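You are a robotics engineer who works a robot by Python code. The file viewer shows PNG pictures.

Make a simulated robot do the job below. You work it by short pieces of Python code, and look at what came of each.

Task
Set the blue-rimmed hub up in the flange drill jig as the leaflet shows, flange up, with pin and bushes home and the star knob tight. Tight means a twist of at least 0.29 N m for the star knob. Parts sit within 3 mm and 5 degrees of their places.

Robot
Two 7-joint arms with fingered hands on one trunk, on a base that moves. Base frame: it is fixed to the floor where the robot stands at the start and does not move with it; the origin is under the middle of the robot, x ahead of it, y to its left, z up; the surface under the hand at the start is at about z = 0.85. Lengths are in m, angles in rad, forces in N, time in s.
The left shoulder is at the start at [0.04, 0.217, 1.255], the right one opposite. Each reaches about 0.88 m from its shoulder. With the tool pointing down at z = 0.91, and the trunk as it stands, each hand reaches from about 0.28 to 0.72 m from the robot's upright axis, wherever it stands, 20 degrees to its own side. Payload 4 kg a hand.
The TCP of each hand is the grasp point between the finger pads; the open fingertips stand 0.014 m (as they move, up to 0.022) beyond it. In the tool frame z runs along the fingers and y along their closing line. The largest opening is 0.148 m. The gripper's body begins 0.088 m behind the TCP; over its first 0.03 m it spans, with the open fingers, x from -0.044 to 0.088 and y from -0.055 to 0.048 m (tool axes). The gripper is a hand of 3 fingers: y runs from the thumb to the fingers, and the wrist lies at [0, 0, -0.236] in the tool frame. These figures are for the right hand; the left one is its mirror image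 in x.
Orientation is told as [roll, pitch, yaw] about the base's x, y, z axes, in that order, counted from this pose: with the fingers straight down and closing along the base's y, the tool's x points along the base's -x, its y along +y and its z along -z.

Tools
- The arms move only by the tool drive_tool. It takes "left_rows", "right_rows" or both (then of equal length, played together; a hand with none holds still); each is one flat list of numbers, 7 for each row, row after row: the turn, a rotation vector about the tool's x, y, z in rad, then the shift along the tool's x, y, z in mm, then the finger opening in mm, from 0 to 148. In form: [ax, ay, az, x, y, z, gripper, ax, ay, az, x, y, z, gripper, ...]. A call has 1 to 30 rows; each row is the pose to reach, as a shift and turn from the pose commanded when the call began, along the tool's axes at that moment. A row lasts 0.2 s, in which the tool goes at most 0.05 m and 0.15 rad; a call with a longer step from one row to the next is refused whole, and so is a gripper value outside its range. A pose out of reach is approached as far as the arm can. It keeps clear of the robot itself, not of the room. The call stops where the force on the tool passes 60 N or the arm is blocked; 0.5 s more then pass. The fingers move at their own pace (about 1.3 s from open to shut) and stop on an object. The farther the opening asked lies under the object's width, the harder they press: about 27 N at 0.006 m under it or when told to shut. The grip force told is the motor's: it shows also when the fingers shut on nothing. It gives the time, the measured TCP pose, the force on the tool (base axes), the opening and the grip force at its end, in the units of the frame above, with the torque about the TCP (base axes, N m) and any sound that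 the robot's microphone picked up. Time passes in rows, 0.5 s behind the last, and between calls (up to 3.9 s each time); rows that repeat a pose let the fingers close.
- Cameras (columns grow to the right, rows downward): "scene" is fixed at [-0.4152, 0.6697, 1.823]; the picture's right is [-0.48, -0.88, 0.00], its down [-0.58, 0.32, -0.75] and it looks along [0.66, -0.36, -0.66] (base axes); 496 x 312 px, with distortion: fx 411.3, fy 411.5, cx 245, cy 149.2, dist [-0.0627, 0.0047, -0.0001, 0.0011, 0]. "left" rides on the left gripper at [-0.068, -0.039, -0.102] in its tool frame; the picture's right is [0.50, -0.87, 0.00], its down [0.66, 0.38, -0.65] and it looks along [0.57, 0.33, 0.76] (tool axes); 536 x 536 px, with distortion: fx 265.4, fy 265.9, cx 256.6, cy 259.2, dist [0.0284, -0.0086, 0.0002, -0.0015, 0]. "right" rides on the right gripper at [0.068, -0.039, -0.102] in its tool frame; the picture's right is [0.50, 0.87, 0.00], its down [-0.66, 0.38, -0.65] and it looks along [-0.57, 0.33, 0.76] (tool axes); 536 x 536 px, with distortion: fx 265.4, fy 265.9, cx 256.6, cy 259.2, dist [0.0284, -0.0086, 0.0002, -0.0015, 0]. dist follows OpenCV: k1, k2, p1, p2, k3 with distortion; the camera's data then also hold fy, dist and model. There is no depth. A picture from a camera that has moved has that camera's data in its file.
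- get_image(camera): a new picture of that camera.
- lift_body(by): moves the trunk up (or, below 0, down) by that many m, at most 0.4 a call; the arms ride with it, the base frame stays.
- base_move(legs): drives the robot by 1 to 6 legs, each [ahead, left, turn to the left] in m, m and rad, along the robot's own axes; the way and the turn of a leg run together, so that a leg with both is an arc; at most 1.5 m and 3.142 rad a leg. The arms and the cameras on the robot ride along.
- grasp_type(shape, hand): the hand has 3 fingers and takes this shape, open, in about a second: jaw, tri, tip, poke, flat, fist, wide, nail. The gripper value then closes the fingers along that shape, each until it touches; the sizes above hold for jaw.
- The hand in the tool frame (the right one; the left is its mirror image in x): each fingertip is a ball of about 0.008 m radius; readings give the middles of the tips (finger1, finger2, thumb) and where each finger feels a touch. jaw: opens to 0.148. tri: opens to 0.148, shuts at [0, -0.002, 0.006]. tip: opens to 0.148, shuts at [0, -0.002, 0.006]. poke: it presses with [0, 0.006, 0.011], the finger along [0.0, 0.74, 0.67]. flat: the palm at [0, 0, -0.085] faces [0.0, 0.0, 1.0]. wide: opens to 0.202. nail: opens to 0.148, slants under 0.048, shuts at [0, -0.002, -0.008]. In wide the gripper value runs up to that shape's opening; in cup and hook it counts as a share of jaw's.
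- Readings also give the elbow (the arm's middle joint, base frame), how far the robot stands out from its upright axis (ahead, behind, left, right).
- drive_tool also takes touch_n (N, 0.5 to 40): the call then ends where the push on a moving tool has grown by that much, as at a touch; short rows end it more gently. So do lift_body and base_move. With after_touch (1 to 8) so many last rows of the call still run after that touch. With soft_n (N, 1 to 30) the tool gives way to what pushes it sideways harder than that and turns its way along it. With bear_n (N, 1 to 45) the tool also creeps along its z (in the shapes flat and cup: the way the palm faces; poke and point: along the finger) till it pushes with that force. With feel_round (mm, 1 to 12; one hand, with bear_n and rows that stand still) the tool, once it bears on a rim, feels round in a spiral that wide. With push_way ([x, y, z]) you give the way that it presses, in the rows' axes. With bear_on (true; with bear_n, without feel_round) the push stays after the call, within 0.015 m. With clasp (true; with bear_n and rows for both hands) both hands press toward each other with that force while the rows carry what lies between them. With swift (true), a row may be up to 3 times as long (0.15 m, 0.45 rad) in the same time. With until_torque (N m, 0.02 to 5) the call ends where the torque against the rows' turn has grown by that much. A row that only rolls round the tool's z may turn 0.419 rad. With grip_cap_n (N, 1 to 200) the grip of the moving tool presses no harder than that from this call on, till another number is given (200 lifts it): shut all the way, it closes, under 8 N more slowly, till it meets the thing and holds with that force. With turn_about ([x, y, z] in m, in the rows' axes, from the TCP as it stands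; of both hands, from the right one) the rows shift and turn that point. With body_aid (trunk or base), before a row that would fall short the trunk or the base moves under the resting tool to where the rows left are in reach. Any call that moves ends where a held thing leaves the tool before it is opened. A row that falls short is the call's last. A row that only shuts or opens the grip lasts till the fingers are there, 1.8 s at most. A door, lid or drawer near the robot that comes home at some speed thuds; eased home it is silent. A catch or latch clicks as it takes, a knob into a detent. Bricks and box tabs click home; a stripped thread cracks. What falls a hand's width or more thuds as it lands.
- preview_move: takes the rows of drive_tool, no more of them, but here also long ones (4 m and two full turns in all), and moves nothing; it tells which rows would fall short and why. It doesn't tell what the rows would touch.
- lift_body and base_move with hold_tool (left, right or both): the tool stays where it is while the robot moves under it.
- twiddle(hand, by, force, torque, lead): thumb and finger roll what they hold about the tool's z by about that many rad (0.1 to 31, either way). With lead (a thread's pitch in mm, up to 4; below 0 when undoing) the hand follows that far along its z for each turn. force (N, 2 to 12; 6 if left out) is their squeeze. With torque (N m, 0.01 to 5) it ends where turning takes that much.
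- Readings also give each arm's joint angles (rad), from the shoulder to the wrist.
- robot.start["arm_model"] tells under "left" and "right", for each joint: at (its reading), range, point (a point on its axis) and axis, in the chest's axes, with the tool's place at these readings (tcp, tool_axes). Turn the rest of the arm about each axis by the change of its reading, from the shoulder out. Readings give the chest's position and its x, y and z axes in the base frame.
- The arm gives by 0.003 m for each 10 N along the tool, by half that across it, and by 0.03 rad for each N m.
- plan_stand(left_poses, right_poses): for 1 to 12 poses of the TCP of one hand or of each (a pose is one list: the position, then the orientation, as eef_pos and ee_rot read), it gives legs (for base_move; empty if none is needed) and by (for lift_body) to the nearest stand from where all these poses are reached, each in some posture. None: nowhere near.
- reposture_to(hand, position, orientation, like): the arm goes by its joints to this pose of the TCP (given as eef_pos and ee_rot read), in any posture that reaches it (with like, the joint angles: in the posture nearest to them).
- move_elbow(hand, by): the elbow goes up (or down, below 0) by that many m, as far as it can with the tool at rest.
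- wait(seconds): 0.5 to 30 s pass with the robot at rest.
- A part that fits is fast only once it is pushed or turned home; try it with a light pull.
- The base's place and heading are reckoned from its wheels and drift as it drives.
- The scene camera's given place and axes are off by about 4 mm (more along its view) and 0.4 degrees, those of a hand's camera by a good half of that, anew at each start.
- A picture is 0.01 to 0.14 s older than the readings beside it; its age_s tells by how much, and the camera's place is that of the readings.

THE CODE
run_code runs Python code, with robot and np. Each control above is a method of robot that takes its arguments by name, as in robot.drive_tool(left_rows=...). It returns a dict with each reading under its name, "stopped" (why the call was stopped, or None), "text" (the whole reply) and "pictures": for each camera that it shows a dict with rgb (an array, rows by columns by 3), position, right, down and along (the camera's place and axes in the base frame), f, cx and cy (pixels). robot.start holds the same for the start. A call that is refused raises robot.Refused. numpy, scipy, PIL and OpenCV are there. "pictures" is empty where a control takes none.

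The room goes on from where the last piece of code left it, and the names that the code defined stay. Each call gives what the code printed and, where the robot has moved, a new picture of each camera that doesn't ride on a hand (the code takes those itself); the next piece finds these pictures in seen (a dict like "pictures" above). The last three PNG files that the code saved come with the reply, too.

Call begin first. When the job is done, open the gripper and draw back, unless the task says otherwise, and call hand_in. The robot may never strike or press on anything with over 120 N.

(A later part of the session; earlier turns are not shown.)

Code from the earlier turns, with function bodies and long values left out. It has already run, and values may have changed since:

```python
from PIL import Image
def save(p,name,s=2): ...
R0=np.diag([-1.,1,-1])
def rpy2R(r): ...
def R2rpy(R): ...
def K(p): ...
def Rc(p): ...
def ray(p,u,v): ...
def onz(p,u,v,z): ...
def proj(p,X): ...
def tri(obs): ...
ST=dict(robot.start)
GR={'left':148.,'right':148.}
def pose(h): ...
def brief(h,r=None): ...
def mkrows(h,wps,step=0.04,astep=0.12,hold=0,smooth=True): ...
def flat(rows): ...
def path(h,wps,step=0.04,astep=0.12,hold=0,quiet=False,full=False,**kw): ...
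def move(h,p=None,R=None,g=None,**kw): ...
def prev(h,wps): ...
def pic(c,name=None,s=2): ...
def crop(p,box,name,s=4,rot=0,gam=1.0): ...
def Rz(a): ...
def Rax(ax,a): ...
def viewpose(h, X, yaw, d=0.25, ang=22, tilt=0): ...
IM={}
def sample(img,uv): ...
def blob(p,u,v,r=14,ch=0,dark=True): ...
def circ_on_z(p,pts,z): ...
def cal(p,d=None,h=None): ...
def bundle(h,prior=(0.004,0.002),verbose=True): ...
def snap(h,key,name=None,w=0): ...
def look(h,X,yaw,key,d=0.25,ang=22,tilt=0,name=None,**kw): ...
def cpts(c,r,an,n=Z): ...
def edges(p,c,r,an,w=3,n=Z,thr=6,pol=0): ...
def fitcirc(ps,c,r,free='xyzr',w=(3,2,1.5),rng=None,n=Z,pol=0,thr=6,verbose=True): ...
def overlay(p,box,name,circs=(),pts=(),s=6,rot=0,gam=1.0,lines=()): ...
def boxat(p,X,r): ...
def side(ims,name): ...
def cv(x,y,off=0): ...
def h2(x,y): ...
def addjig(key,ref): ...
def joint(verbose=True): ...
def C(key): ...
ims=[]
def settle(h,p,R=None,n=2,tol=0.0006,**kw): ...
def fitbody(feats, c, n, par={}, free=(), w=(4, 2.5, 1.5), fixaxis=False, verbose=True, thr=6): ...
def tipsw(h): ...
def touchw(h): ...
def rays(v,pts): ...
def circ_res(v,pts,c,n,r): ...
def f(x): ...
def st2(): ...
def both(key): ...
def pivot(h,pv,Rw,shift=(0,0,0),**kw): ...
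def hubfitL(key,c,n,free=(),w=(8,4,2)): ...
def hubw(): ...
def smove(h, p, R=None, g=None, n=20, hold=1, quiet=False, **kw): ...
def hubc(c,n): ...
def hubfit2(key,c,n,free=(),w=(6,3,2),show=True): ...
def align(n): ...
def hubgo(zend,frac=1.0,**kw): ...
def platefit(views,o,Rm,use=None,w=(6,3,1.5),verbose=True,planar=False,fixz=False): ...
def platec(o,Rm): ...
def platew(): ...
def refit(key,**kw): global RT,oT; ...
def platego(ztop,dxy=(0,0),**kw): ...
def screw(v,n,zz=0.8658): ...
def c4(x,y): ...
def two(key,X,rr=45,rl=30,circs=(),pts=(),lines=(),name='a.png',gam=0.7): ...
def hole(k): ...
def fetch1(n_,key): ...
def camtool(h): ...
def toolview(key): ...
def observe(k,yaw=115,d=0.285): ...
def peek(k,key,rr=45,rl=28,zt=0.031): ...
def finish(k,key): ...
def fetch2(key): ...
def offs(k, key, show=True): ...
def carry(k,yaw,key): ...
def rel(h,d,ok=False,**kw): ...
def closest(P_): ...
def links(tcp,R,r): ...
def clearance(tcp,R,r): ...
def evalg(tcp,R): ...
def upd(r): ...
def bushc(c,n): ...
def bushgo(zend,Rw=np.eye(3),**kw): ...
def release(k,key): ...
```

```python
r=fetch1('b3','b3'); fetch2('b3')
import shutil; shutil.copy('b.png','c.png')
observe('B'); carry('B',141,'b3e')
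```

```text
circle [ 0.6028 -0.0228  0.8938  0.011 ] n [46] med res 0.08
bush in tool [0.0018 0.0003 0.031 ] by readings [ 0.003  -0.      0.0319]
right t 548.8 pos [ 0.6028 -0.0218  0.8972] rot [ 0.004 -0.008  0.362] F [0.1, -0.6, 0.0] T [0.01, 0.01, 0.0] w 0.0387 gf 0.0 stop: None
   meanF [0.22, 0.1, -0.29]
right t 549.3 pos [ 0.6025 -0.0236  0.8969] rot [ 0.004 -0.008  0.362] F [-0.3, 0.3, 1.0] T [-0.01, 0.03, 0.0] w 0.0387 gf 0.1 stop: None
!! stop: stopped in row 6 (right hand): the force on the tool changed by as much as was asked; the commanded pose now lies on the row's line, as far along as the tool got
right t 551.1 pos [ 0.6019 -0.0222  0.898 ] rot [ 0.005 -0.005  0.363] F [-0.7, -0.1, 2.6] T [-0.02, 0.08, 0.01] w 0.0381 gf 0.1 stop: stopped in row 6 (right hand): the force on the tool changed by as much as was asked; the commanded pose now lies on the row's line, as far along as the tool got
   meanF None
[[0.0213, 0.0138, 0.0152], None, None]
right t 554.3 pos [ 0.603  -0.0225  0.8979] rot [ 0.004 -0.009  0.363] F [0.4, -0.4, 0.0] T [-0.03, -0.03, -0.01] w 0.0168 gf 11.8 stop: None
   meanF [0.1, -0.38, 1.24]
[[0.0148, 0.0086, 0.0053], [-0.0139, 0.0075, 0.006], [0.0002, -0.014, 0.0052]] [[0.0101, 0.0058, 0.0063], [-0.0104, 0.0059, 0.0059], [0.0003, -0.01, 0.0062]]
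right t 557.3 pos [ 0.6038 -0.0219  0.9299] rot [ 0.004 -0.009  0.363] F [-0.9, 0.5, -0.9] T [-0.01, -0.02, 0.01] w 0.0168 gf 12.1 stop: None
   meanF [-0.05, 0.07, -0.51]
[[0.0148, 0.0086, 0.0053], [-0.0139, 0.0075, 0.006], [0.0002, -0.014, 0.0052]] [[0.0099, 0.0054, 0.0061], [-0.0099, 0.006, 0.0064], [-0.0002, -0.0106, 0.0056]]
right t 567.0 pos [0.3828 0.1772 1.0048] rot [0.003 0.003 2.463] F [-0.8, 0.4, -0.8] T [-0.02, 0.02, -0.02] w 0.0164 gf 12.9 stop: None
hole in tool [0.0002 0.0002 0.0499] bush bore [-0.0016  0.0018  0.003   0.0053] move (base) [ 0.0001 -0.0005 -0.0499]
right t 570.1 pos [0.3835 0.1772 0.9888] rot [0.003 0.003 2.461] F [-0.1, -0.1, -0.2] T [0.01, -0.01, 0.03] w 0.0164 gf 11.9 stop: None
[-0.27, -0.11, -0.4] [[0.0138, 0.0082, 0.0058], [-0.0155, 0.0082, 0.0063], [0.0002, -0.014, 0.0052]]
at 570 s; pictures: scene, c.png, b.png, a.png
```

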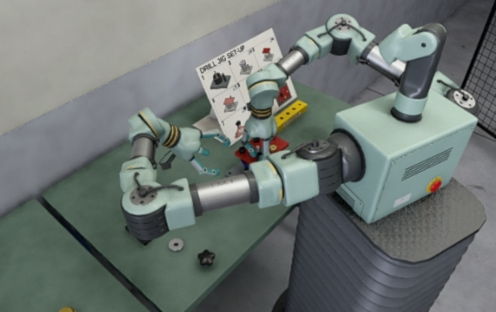

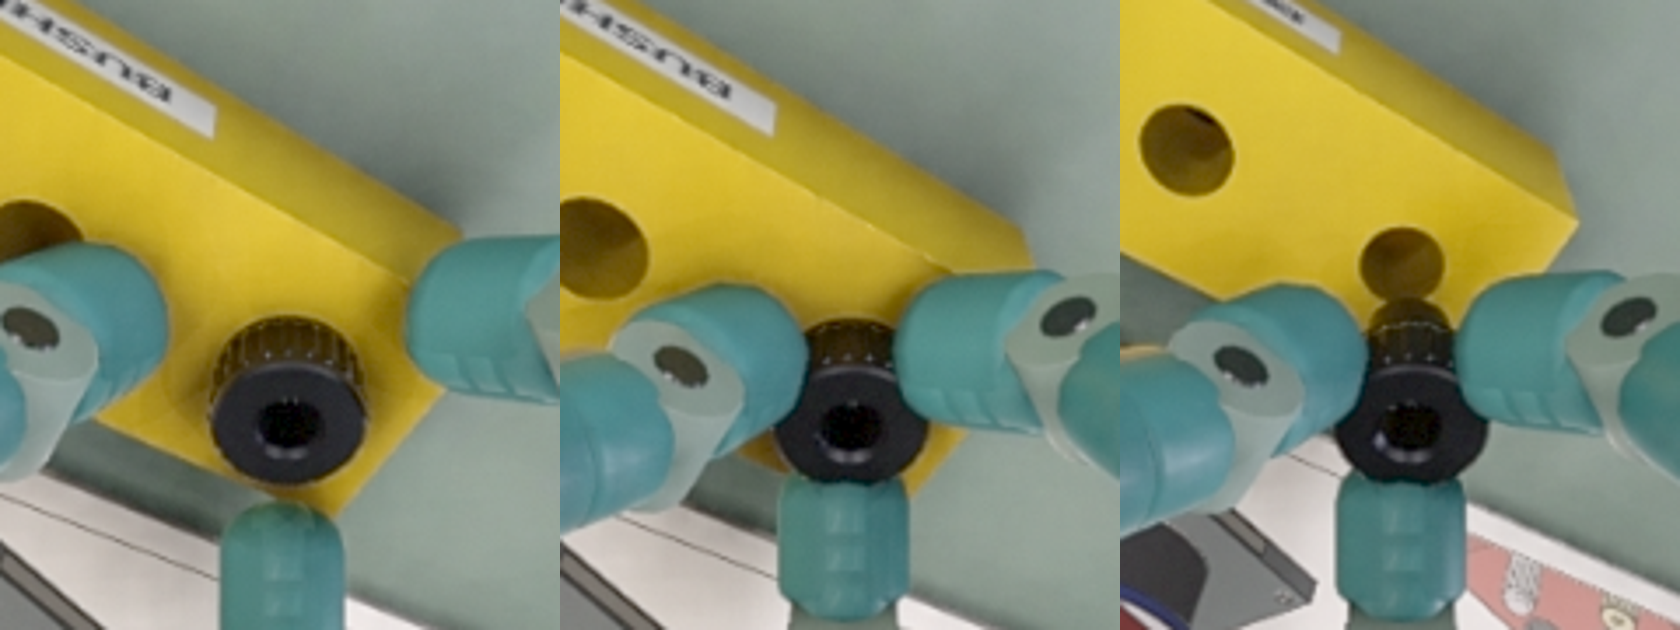

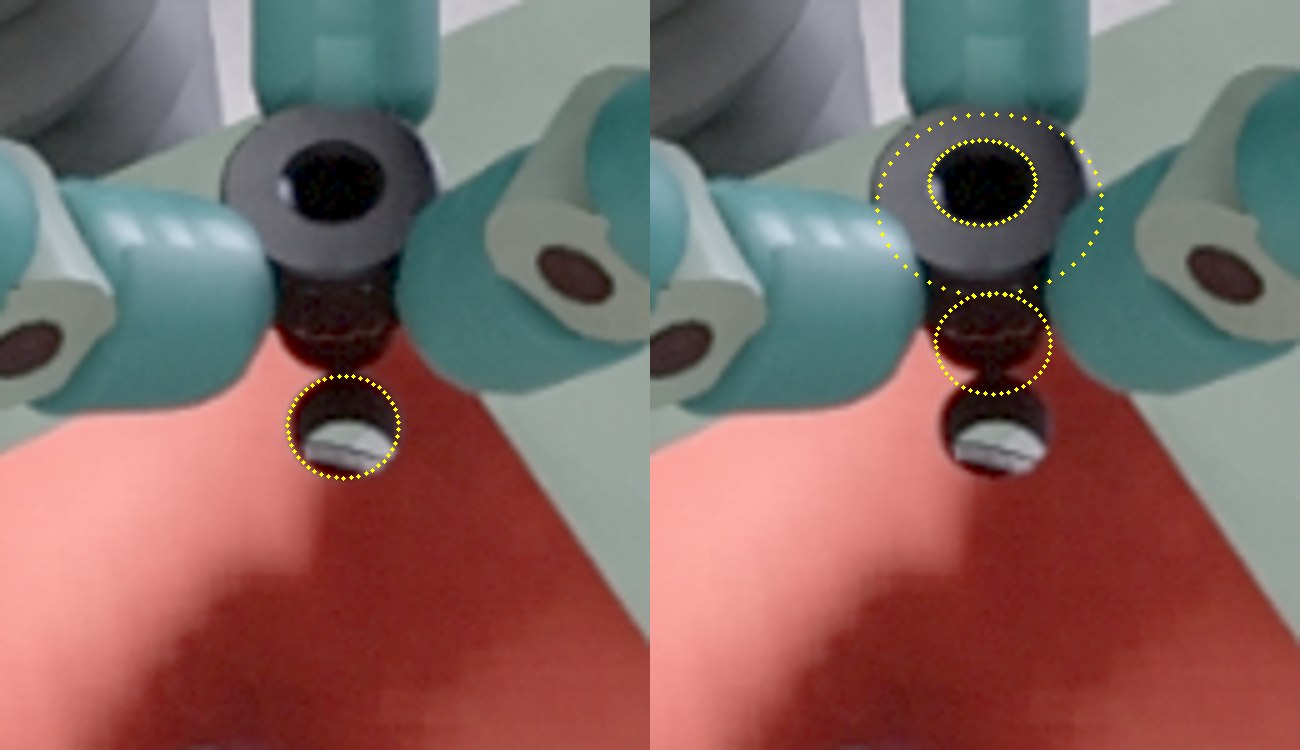

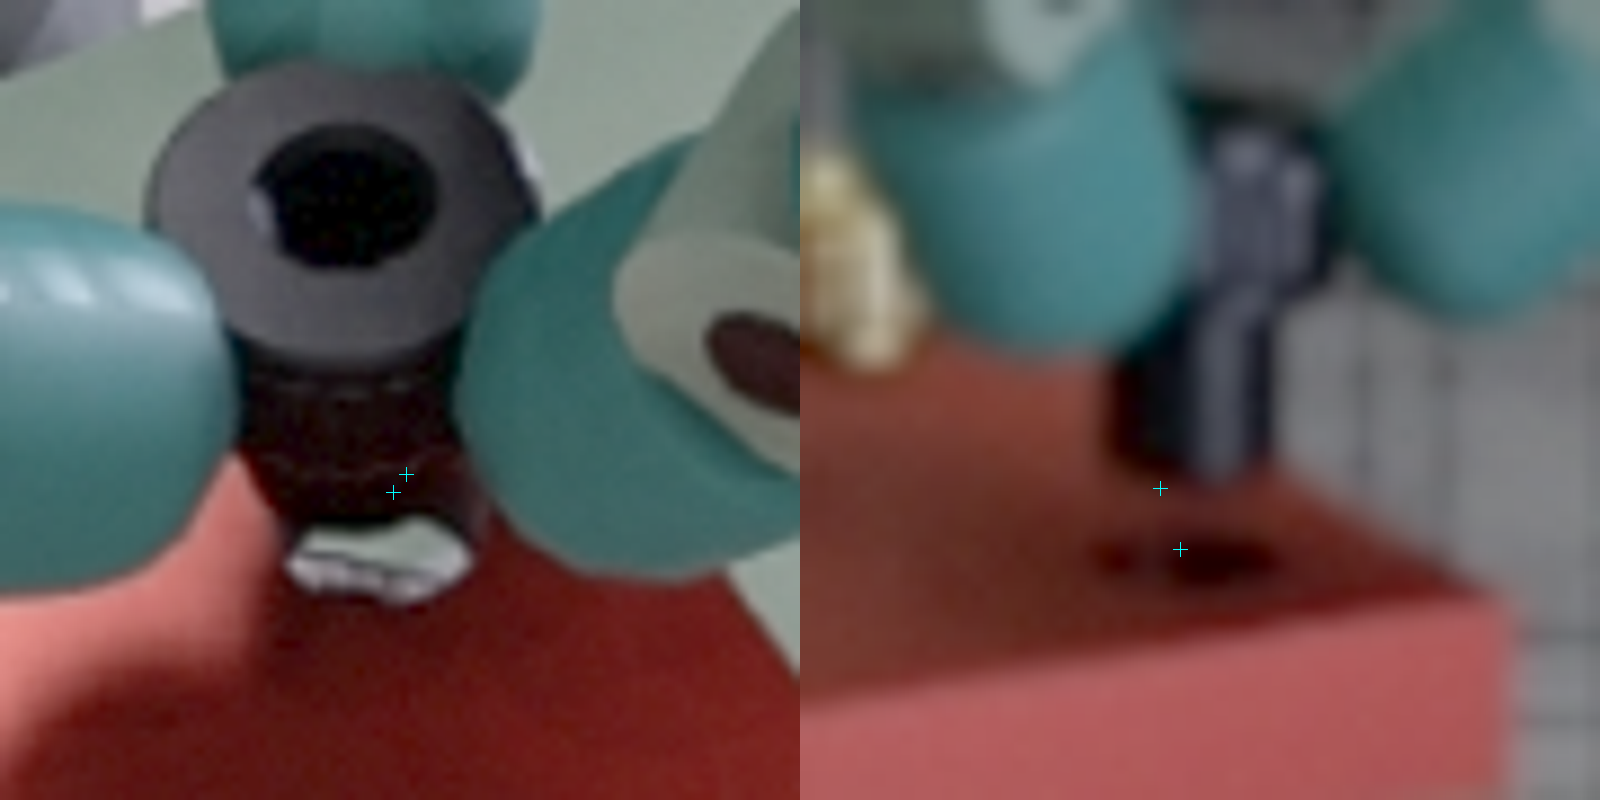

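```python
rel('right',[0.0003,0.0014,-0.004],quiet=True); peek('B','b3f')
```

```text
right t 571.7 pos [0.3822 0.1789 0.9832] rot [0.003 0.003 2.463] F [0.1, 0.3, -0.3] T [0.02, 0.02, -0.01] w 0.0164 gf 12.1 stop: None
[0.3, 0.0, -0.72] [[0.0151, 0.0078, 0.0066], [-0.0155, 0.0082, 0.0063], [0.0002, -0.014, 0.0052]]
at 572 s; pictures: scene, a.png
```

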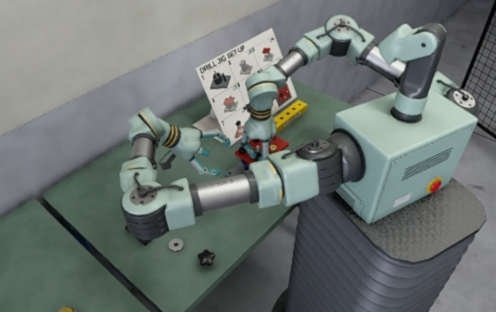

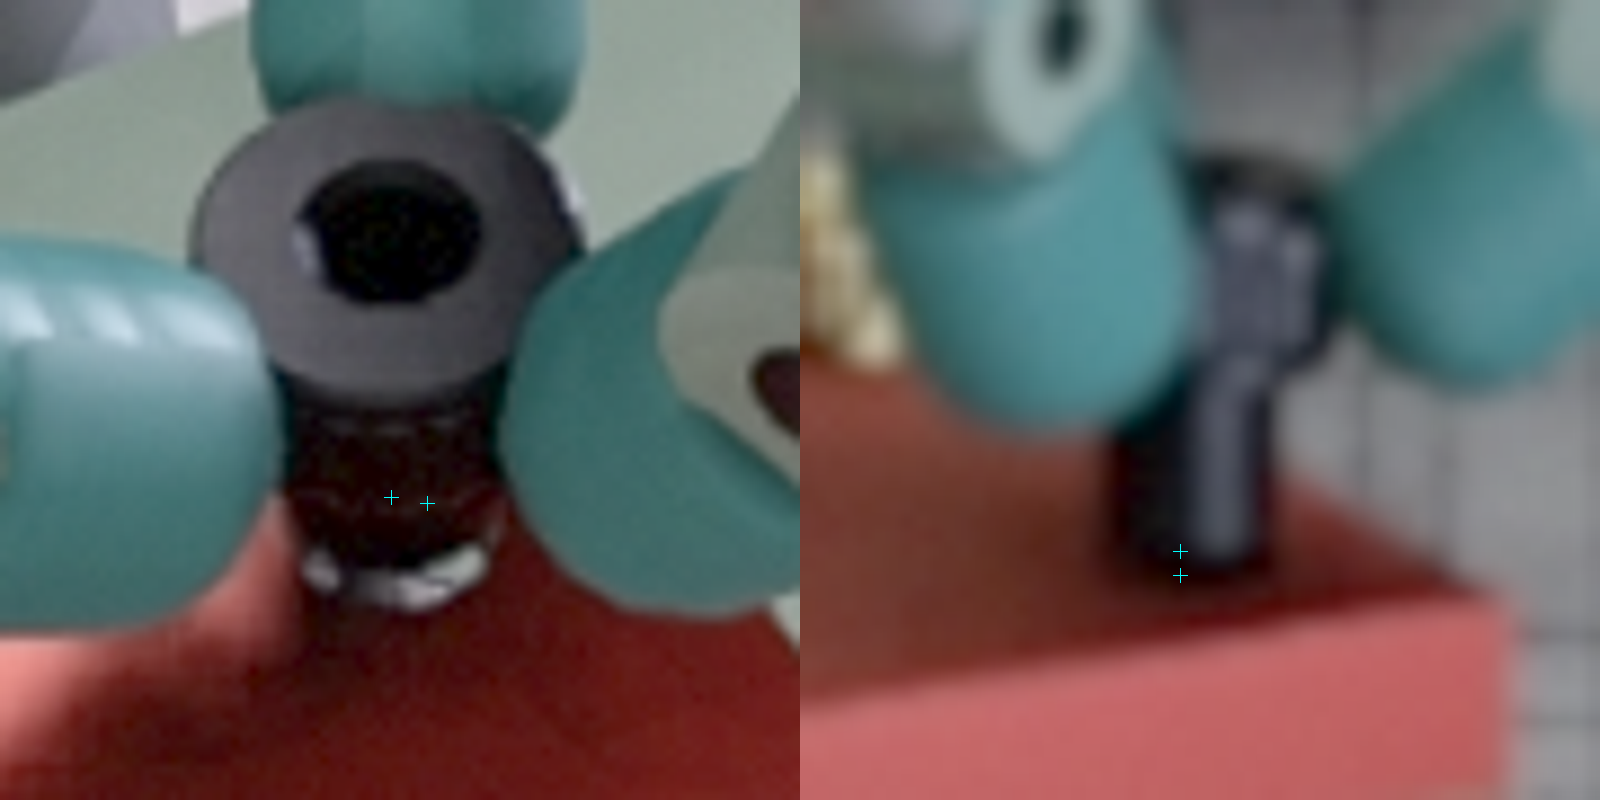

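```python
rel('right',[0.0005,0,0],hold=1,quiet=True)
r=rel('right',[0,0,-0.019],n=19,touch_n=4); print(ST.get('right_touch'))
if pose('right')[0][2]<0.971: release('B','b3g')
else: peek('B','b3g')
```

```text
!! stop: stopped in row 18 (right hand): the force on the tool changed by as much as was asked; the commanded pose now lies on the row's line, as far along as the tool got
right t 576.3 pos [0.3845 0.1779 0.9684] rot [0.001 0.001 2.463] F [0.4, 1.5, 1.0] T [0.02, -0.02, -0.01] w 0.0164 gf 12.2 stop: stopped in row 18 (right hand): the force on the tool changed by as much as was asked; the commanded pose now lies on the row's line, as far along as the tool got
   meanF None
[[0.0106, 0.0061, 0.0056], [-0.0098, 0.0056, 0.0072], [-0.0004, -0.0112, 0.0062]]
right t 577.9 pos [0.3821 0.1779 0.9687] rot [0.005 0.003 2.461] F [0.3, -2.1, -0.6] T [0.02, -0.06, 0.0] w 0.0316 gf 0.1 stop: None
   meanF [-0.28, 0.51, 1.29]
width 0.034 [[0.0217, 0.0108, 0.0144], None, [0.0, -0.0275, 0.0146]]
right t 580.8 pos [0.3827 0.1787 1.0188] rot [0.003 0.003 2.463] F [0.7, 0.5, 0.6] T [-0.02, 0.03, 0.01] w 0.0339 gf 0.1 stop: None
   meanF None
at 581 s; pictures: scene, a.png
```

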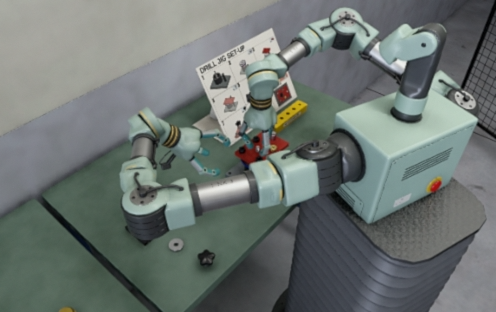

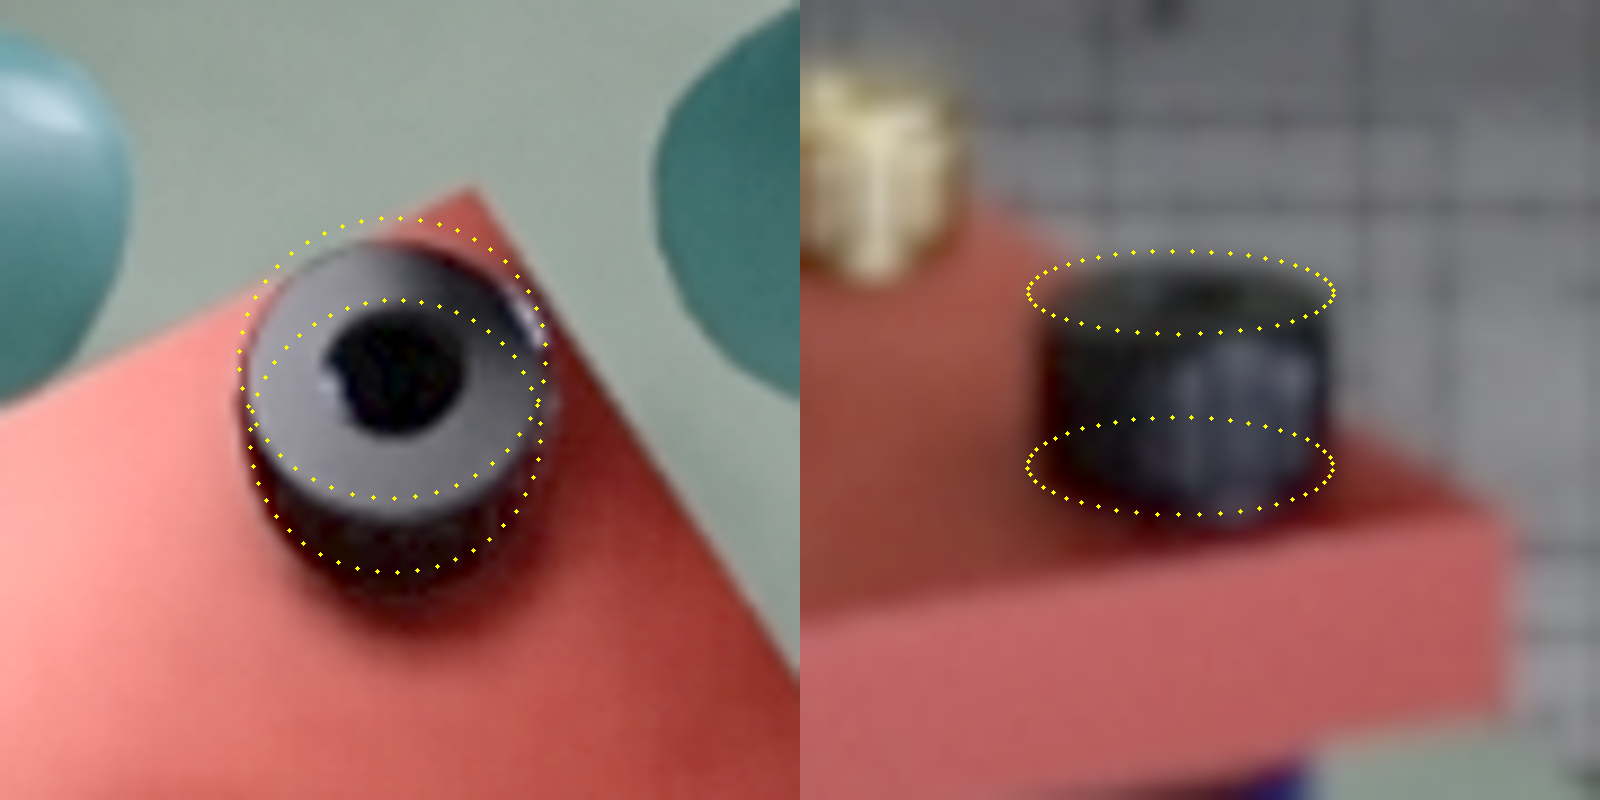

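```python
path('right',[([0.40,0.13,1.07],None,None),([0.47,-0.05,1.08],Rz(70)@R0,80)],step=0.03,astep=0.12,quiet=True)
move('left',[0.36,0.42,1.03],Rz(115)@R0,148,step=0.03,astep=0.1,quiet=True)
WS=np.array([0.2838,0.5045,0.856]); KN=np.array([0.193,0.451,0.875]); MID=(WS+KN)/2
look('left',MID,110,'w1',d=0.21,ang=25)
look('left',MID,30,'w2',d=0.21,ang=28)
look('left',MID,190,'w3',d=0.21,ang=25); print(ST['left_joint angles'],ST['left_elbow'])
for k,nm in zip(['w1','w2','w3'],'abc'): crop(IM[k],(100,40,420,330),nm+'.png',3.5,0,gam=0.6)
```

```text
[1.541, 1.957, -1.607, 2.381, -2.192, 1.838, 1.595] [-0.0392, 0.564, 1.2081]
at 600 s; pictures: scene, a.png, b.png, c.png
```

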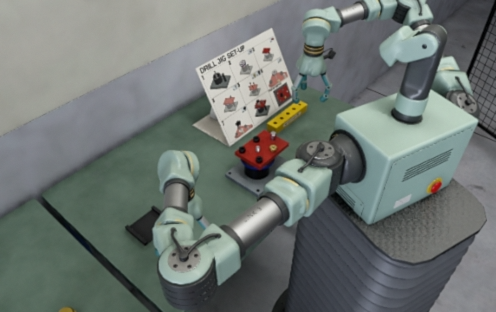

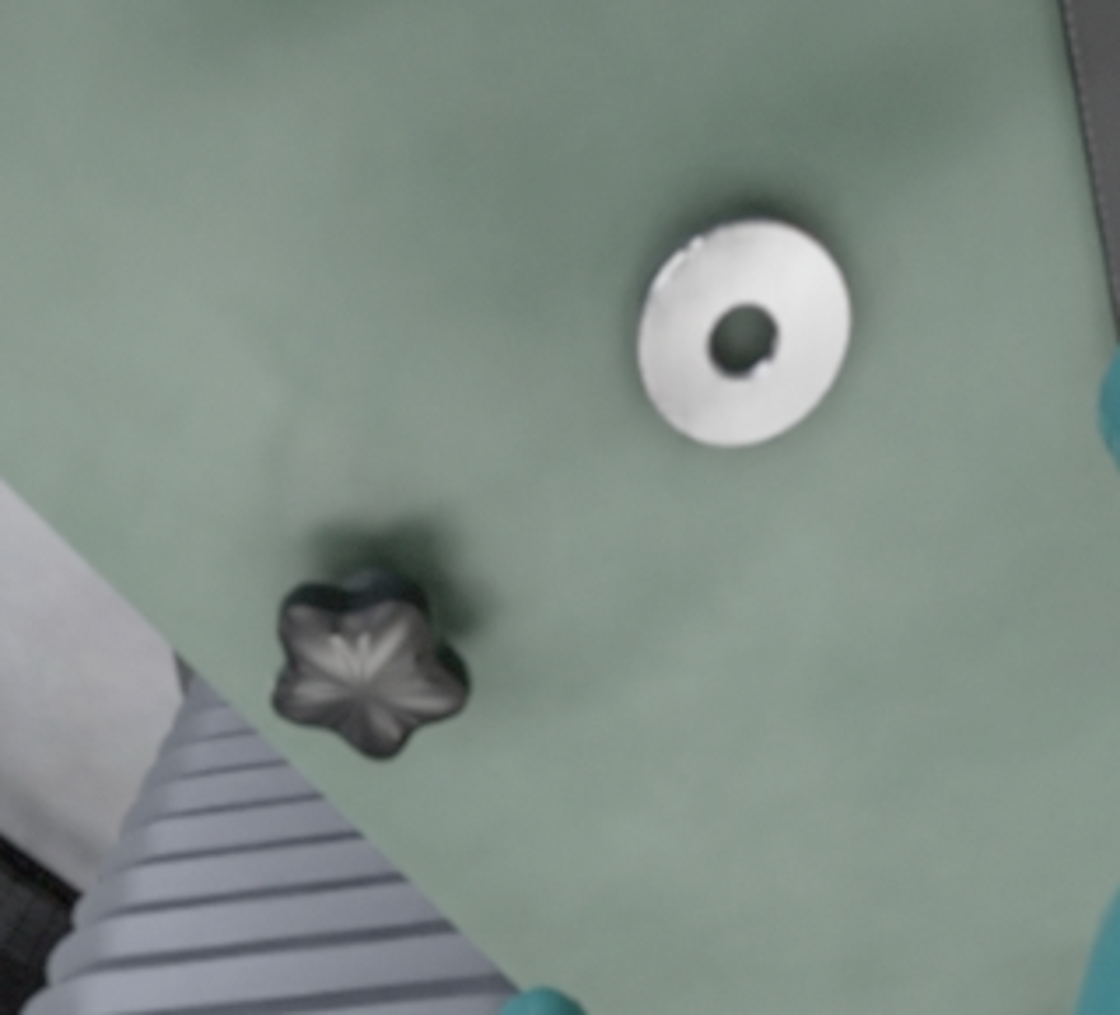

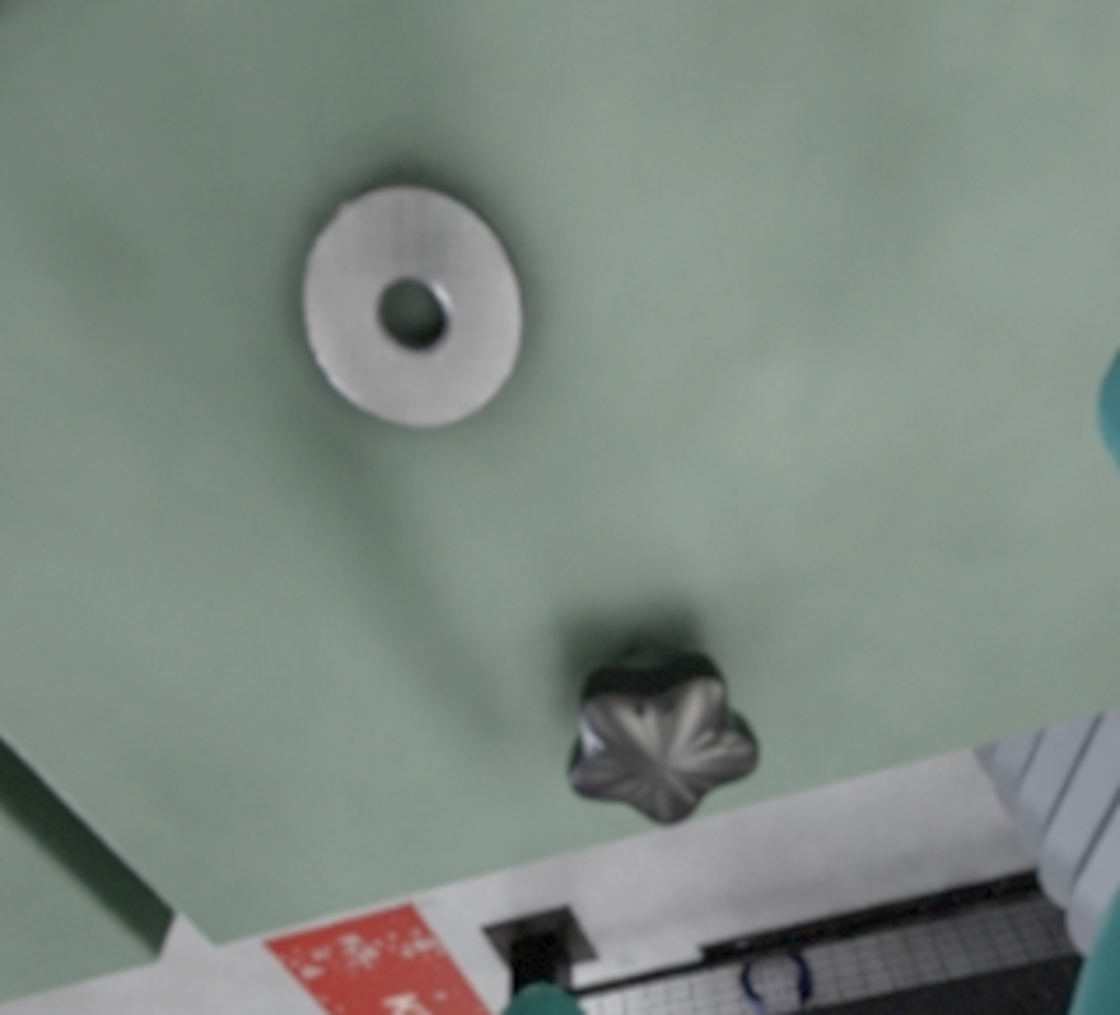

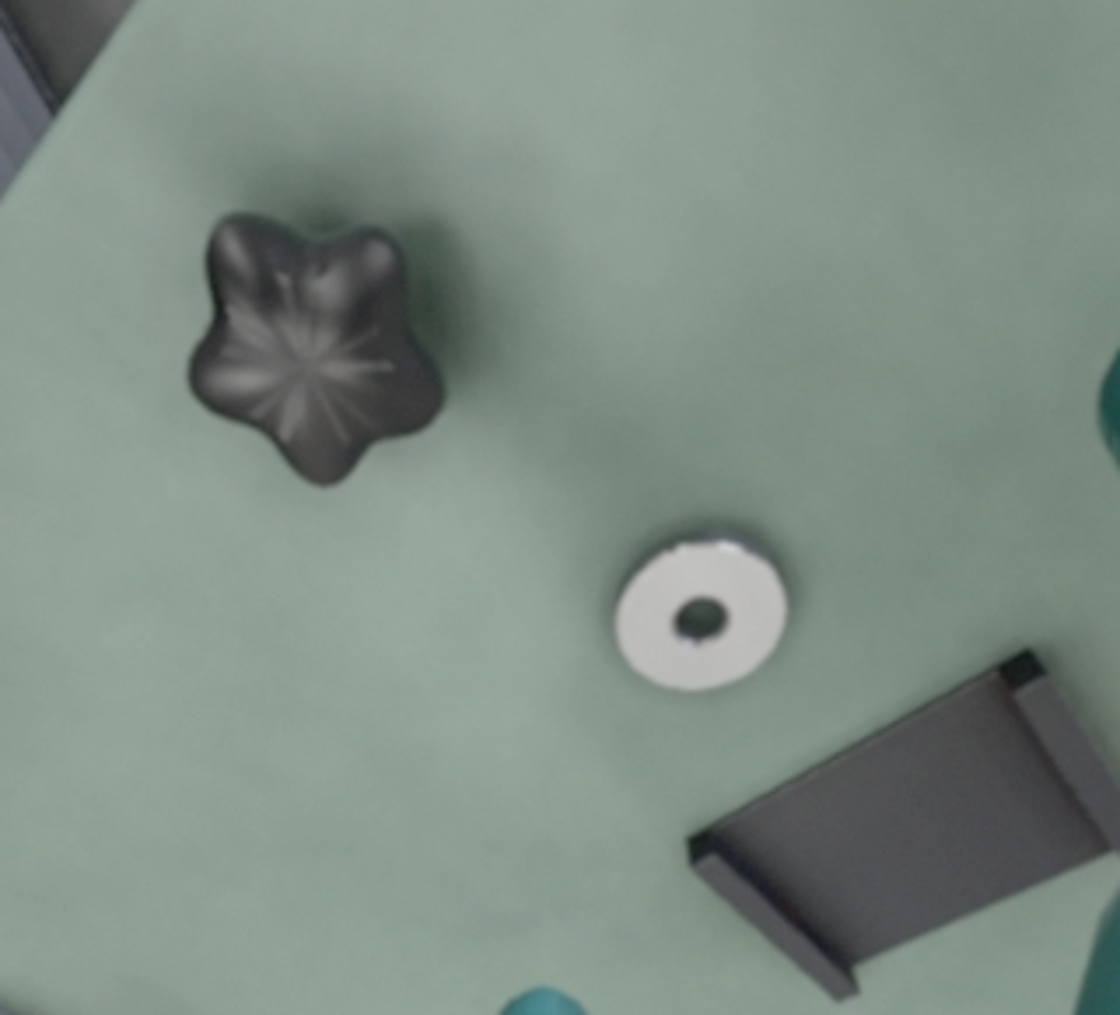

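```python
import inspect
def cc(x,y): return (100+x/3.5, 40+y/3.5)
try:
    print(tri([(C('w1'),*cc(743,341)),(C('w2'),*cc(414,315)),(C('w3'),*cc(700,619))]))
    print(tri([(C('w1'),*cc(362,682)),(C('w2'),*cc(660,762)),(C('w3'),*cc(308,368))]))
except Exception as e:
    print('err',e)
print(brief('left'), brief('right'))
```

```text
(array([0.2843, 0.5026, 0.8572]), [0.001, 0.0011, 0.0006])
(array([0.1929, 0.4503, 0.8823]), [0.0015, 0.0014, 0.0003])
left t 599.9 pos [0.229  0.481  0.9551] rot [-0.003 -0.003 -2.964] F [0.2, 0.2, -0.5] T [-0.03, -0.02, -0.02] w 0.1478 gf 0.0 stop: None
right t 599.9 pos [ 0.4708 -0.0516  1.0792] rot [ 0.002 -0.003  1.221] F [-0.8, -0.3, 0.1] T [0.06, -0.02, 0.01] w 0.0791 gf 0.0 stop: None
None None
at 600 s; pictures: none, as the robot has not moved
```

```python
W0=np.array([0.2843,0.5026,0.8572]); K0=np.array([0.1929,0.4503,0.8823])
vs=[C(k) for k in ['w1','w2','w3']]
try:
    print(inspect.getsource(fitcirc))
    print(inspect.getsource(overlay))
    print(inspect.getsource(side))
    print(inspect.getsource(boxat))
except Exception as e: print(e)
ims=[overlay(v,boxat(v,W0,35),None,circs=[(W0,0.021),(W0,0.0065)],s=6) for v in vs]
side(ims,'a.png')
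ims=[overlay(v,boxat(v,K0-[0,0,0.012],50),None,circs=[(K0,0.0225)],s=5,gam=0.6) for v in vs]
side(ims,'b.png')
```

```text
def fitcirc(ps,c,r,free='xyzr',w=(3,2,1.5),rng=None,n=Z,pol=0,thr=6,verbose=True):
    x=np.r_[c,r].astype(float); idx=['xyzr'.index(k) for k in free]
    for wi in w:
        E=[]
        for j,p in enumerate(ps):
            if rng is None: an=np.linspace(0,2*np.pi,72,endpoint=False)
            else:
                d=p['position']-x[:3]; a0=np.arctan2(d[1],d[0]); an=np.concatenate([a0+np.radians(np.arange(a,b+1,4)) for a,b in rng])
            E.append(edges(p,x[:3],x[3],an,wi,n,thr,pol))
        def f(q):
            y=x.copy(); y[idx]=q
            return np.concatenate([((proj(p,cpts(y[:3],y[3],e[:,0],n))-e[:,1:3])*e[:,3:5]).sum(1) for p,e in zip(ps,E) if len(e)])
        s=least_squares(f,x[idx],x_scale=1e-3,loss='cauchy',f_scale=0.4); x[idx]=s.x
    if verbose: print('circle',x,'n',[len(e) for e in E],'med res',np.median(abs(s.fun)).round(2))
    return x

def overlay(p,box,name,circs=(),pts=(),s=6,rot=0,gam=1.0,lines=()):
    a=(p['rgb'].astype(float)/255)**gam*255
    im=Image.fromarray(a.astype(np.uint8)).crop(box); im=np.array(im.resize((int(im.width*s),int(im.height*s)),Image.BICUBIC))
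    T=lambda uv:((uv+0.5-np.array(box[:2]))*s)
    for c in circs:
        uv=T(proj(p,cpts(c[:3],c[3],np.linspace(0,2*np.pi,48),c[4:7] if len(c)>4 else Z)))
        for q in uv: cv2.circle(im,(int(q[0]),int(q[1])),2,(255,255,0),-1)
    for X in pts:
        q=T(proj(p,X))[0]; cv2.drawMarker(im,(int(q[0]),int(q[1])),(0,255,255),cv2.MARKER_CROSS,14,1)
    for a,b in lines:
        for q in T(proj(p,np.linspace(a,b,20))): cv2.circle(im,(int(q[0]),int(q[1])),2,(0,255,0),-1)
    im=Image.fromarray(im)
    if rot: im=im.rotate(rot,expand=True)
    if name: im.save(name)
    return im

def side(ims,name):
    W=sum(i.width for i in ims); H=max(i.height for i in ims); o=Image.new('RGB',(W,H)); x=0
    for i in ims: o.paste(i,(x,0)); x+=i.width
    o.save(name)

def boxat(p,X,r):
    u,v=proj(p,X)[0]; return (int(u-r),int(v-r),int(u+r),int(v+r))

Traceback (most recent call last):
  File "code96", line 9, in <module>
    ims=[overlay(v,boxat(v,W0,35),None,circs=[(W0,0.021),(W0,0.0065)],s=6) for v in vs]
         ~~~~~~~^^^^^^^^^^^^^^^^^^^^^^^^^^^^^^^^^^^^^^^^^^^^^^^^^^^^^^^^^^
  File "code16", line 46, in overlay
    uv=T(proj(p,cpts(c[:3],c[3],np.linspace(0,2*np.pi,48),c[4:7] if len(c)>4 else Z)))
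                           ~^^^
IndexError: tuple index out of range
at 600 s; pictures: none, as the robot has not moved
```

```python
xw=fitcirc(vs,W0,0.021,rng=[(100,260)])
xh=fitcirc(vs,W0,0.0065,w=(2,1.5))
ims=[overlay(v,boxat(v,W0,35),None,circs=[np.r_[W0,0.021],np.r_[W0,0.0065]],s=6) for v in vs]
side(ims,'a.png')
ims=[overlay(v,boxat(v,K0-[0,0,0.012],50),None,circs=[np.r_[K0,0.0225]],s=5,gam=0.6) for v in vs]
side(ims,'b.png')
```

```text
circle [0.2837 0.5027 0.8569 0.0212] n [28, 37, 41] med res 0.17
circle [0.2837 0.5028 0.8571 0.0065] n [50, 71, 72] med res 0.27
at 600 s; pictures: a.png, b.png
```

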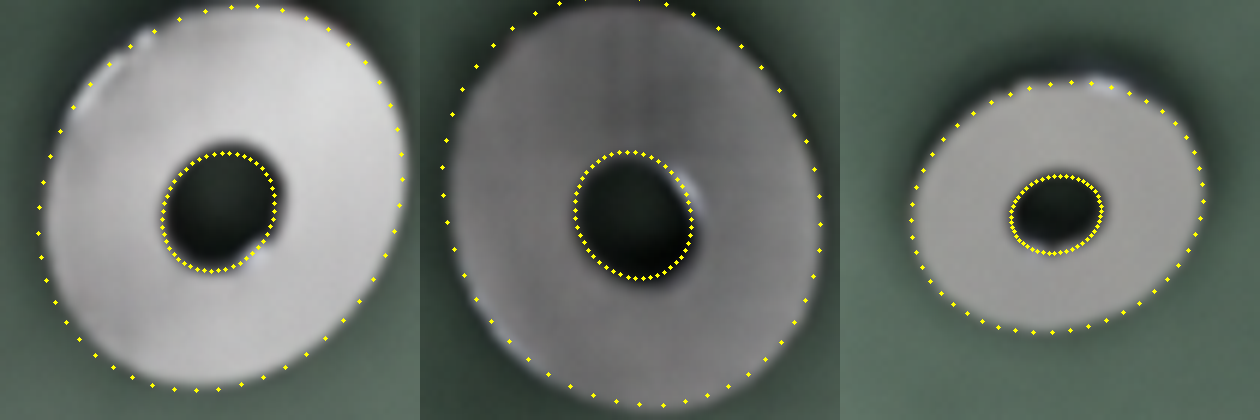

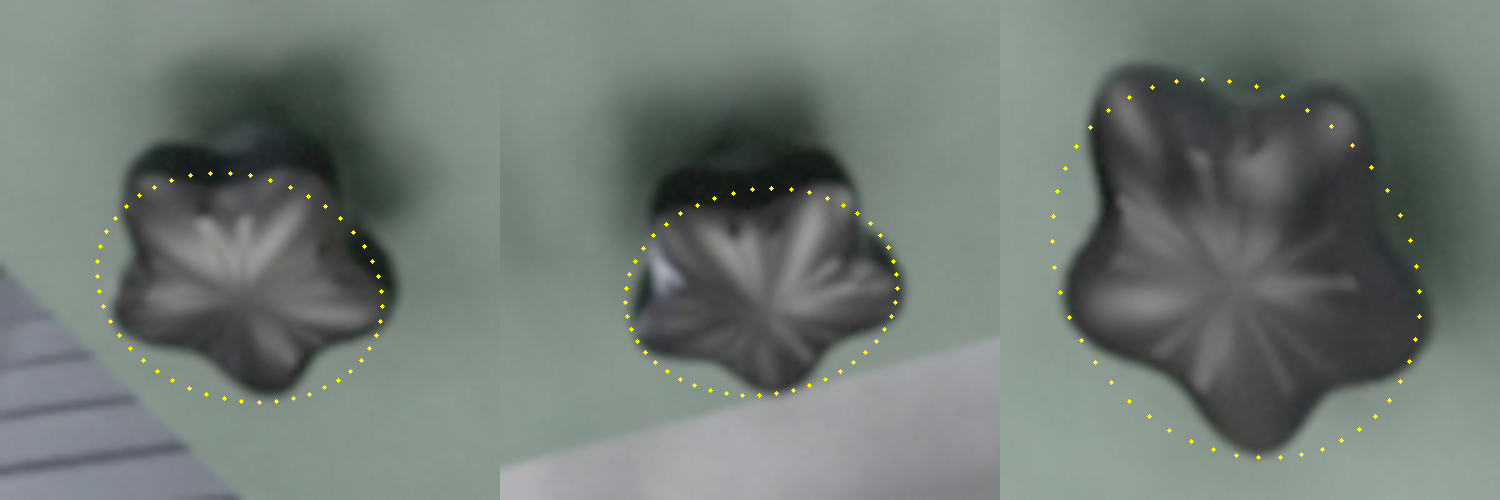

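```python
WS=np.array([0.2837,0.5027,0.857])
r=move('left',np.array([WS[0],WS[1],0.94]),Rz(111)@R0,148)
r=robot.grasp_type(shape='nail',hand='left'); upd(r); print(r['text'])
```

```text
left t 602.8 pos [0.2843 0.5034 0.9406] rot [-0.006 -0.002  1.932] F [0.1, 0.5, -0.7] T [-0.01, -0.02, -0.01] w 0.1478 gf 0.0 stop: None
time_s: 603.7
left_eef_pos: [0.2843, 0.5035, 0.9406]
left_ee_rot: [-0.006, -0.002, 1.934]
left_ft_force: [-0.5, 0.3, -0.9]
left_torque: [0.0, 0.02, 0.01]
left_width: 0.1478
left_gripper_force: 0.2
left_shape: nail
left_fingertips: [[-0.0709, 0.041, 0.0064], [0.0712, 0.0417, 0.0062], [0.0, -0.0821, 0.0055]]
left_joint angles: [1.318, 1.812, -1.482, 2.201, -2.135, 1.684, 0.251]
left_elbow: [0.0166, 0.5762, 1.2243]
right_eef_pos: [0.4708, -0.0516, 1.0792]
right_ee_rot: [0.002, -0.003, 1.221]
right_ft_force: [0.3, 0.8, -0.5]
right_torque: [0.01, 0.01, 0.01]
right_width: 0.0791
right_gripper_force: 0.1
right_shape: jaw
right_fingertips: [[0.0407, 0.0242, 0.0061], [-0.0403, 0.0243, 0.0065], [0.0003, -0.0477, 0.0061]]
right_joint angles: [2.056, 0.36, -1.864, 1.843, -1.637, 1.616, 1.237]
right_elbow: [0.3865, -0.3176, 1.3656]
trunk travel left (down, up): [-0.381, 0.125]
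robot x, y, heading: [0.0299, 0.0012, 0.001]
stands out: [0.518, 0.276, 0.644, 0.381]
chest position: [0.0337, 0.0013, 1.2069]
chest axes: [[1.0, 0.0001, -0.0031], [-0.0001, 1.0, -0.0018], [0.0031, 0.0018, 1.0]]
at 604 s; pictures: scene
```

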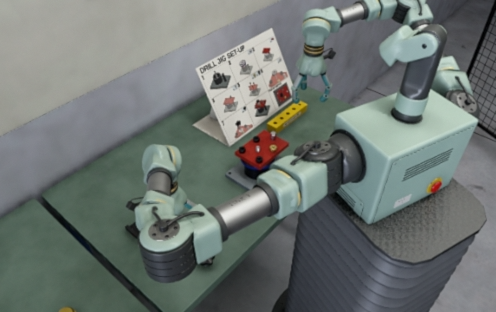

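```python
for g in [56,48,42,36,54]:
    rel('left',[0,0,0],n=1,hold=2,g=g,quiet=True)
    print(g,ST['left_width'],ST['left_fingertips'],pose('left')[0])
    if g in (42,54): snap('left','n%d'%g)
side([Image.fromarray(IM['n42']['rgb']),Image.fromarray(IM['n54']['rgb'])],'a.png')
```

```text
56 0.055 [[-0.0303, 0.0175, -0.0023], [0.0295, 0.0176, -0.003], [-0.0004, -0.036, -0.0028]] [0.2842 0.5036 0.9406]
48 0.0484 [[-0.027, 0.0163, -0.007], [0.027, 0.0161, -0.0088], [0.0005, -0.0312, -0.0075]] [0.2842 0.5036 0.9406]
42 0.0404 [[-0.0249, 0.0143, -0.0085], [0.0249, 0.0142, -0.008], [-0.0001, -0.0293, -0.0081]] [0.2842 0.5036 0.9406]
36 0.0352 [[-0.0216, 0.0126, -0.0073], [0.023, 0.0125, -0.0076], [-0.0005, -0.026, -0.0088]] [0.2842 0.5036 0.9406]
54 0.0526 [[-0.03, 0.0178, -0.0054], [0.0306, 0.017, -0.0052], [-0.0006, -0.0339, -0.005]] [0.2842 0.5036 0.9406]
at 611 s; pictures: scene, a.png
```

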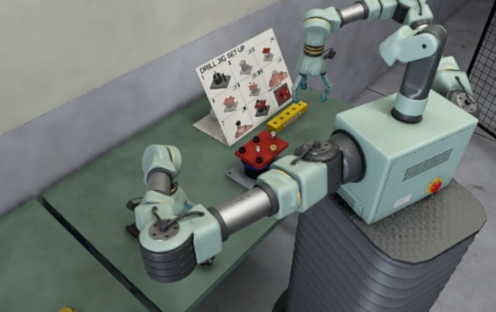

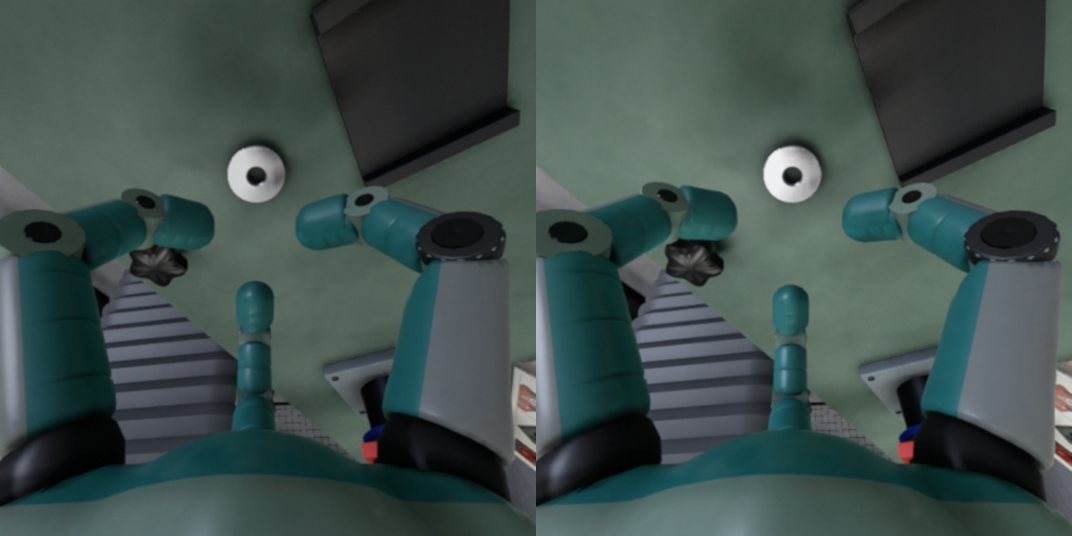

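```python
upd(robot.grasp_type(shape='jaw',hand='left')); GR['left']=148
rel('left',[0,0,0],n=1,hold=2,g=56,quiet=True)
RW=Rz(111)@R0
smove('left',np.array([WS[0],WS[1],0.878]),RW,n=8)
settle('left',np.array([WS[0],WS[1],0.878]),RW)
snap('left','wa',w=0.5)
tv=toolview('wa'); p,R=pose('left')
c=R.T@(WS-p); print('expected in tool',c)
xo=fitcirc([tv],c,0.0212,free='xyz',rng=[(0,359)]); xi=fitcirc([tv],xo[:3],0.0065,free='xy',w=(2,1.5))
print(ST['left_fingertips'],ST['left_width'])
overlay(tv,boxat(tv,c,110),'a.png',circs=[xo,xi],s=4)
```

```text
left t 616.8 pos [0.2826 0.5018 0.878 ] rot [0.004 0.005 1.934] F [0.1, -0.3, 0.5] T [0.0, -0.01, 0.01] w 0.0549 gf 0.2 stop: None
left t 619.1 pos [0.2824 0.5033 0.8771] rot [0.001 0.001 1.943] F [-0.1, -0.5, 0.0] T [0.04, -0.03, 0.01] w 0.0549 gf 0.2 stop: None
expected in tool [ 0.0009 -0.0008  0.0201]
circle [ 0.0006 -0.0014  0.0213  0.0212] n [90] med res 0.3
circle [ 0.0002 -0.0017  0.0213  0.0065] n [42] med res 0.2
[[-0.0309, 0.0185, 0.006], [0.0314, 0.0175, 0.0064], [-0.0005, -0.0361, 0.0061]] 0.0549
at 620 s; pictures: scene, a.png
```

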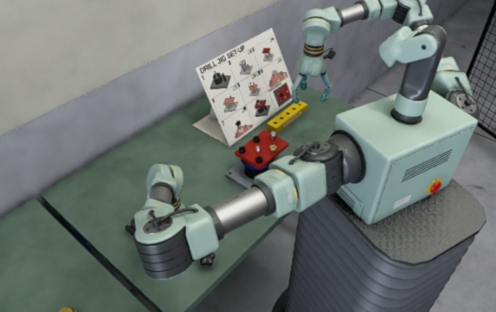

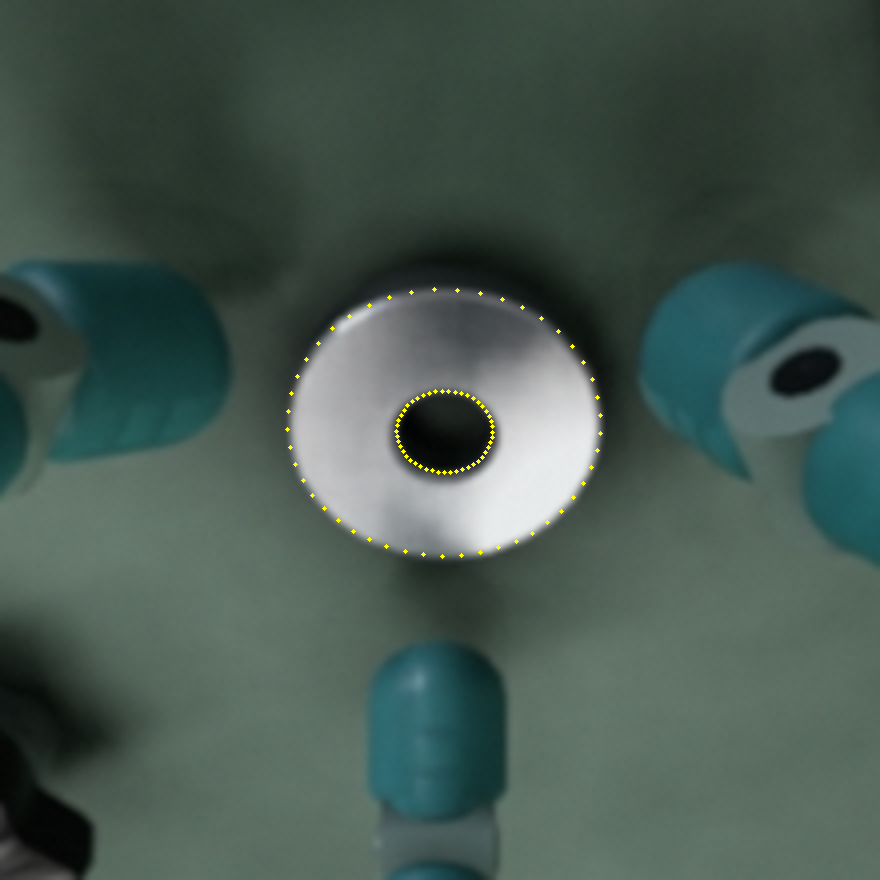

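```python
p,R=pose('left')
d=R@np.array([xo[0],xo[1],0])
rel('left',[d[0],d[1],-0.008],n=3,hold=1)
r=rel('left',[0,0,-0.008],n=10,touch_n=2.5)
snap('left','wb',w=0.5); brief('left')
tv=toolview('wb'); p,R=pose('left')
c=np.array([0,0,p[2]-0.856])
xo=fitcirc([tv],c,0.0212,free='xyz',rng=[(0,359)]); xi=fitcirc([tv],xo[:3],0.0065,free='xy',w=(2,1.5))
print(ST['left_fingertips'],ST['left_width'],ST.get('left_touch'))
overlay(tv,boxat(tv,c,70),'a.png',circs=[xo,xo+[0,0,0.008,0]],s=6,gam=0.5)
```

```text
left t 620.6 pos [0.2842 0.5029 0.8704] rot [0.001 0.001 1.943] F [-0.2, 0.1, 0.1] T [0.03, -0.01, 0.03] w 0.0549 gf 0.1 stop: None
   meanF None
!! stop: stopped in row 9 (left hand): the force on the tool changed by as much as was asked; the commanded pose now lies on the row's line, as far along as the tool got
left t 622.8 pos [0.2843 0.5029 0.865 ] rot [0.001 0.001 1.943] F [-0.2, 0.1, -0.4] T [0.02, -0.03, 0.01] w 0.0554 gf 0.1 stop: stopped in row 9 (left hand): the force on the tool changed by as much as was asked; the commanded pose now lies on the row's line, as far along as the tool got
   meanF None
left t 623.3 pos [0.2841 0.5029 0.865 ] rot [0.001 0.001 1.943] F [0.2, -0.5, -0.6] T [-0.04, 0.02, -0.02] w 0.0554 gf 0.0 stop: None
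circle [0.0006 0.0004 0.0098 0.0212] n [78] med res 0.1
circle [-0.0003  0.0001  0.0098  0.0065] n [54] med res 0.16
[[-0.0309, 0.0185, 0.006], [0.0314, 0.0175, 0.0064], [-0.0005, -0.0361, 0.0061]] 0.0554 None
at 623 s; pictures: scene, a.png
```

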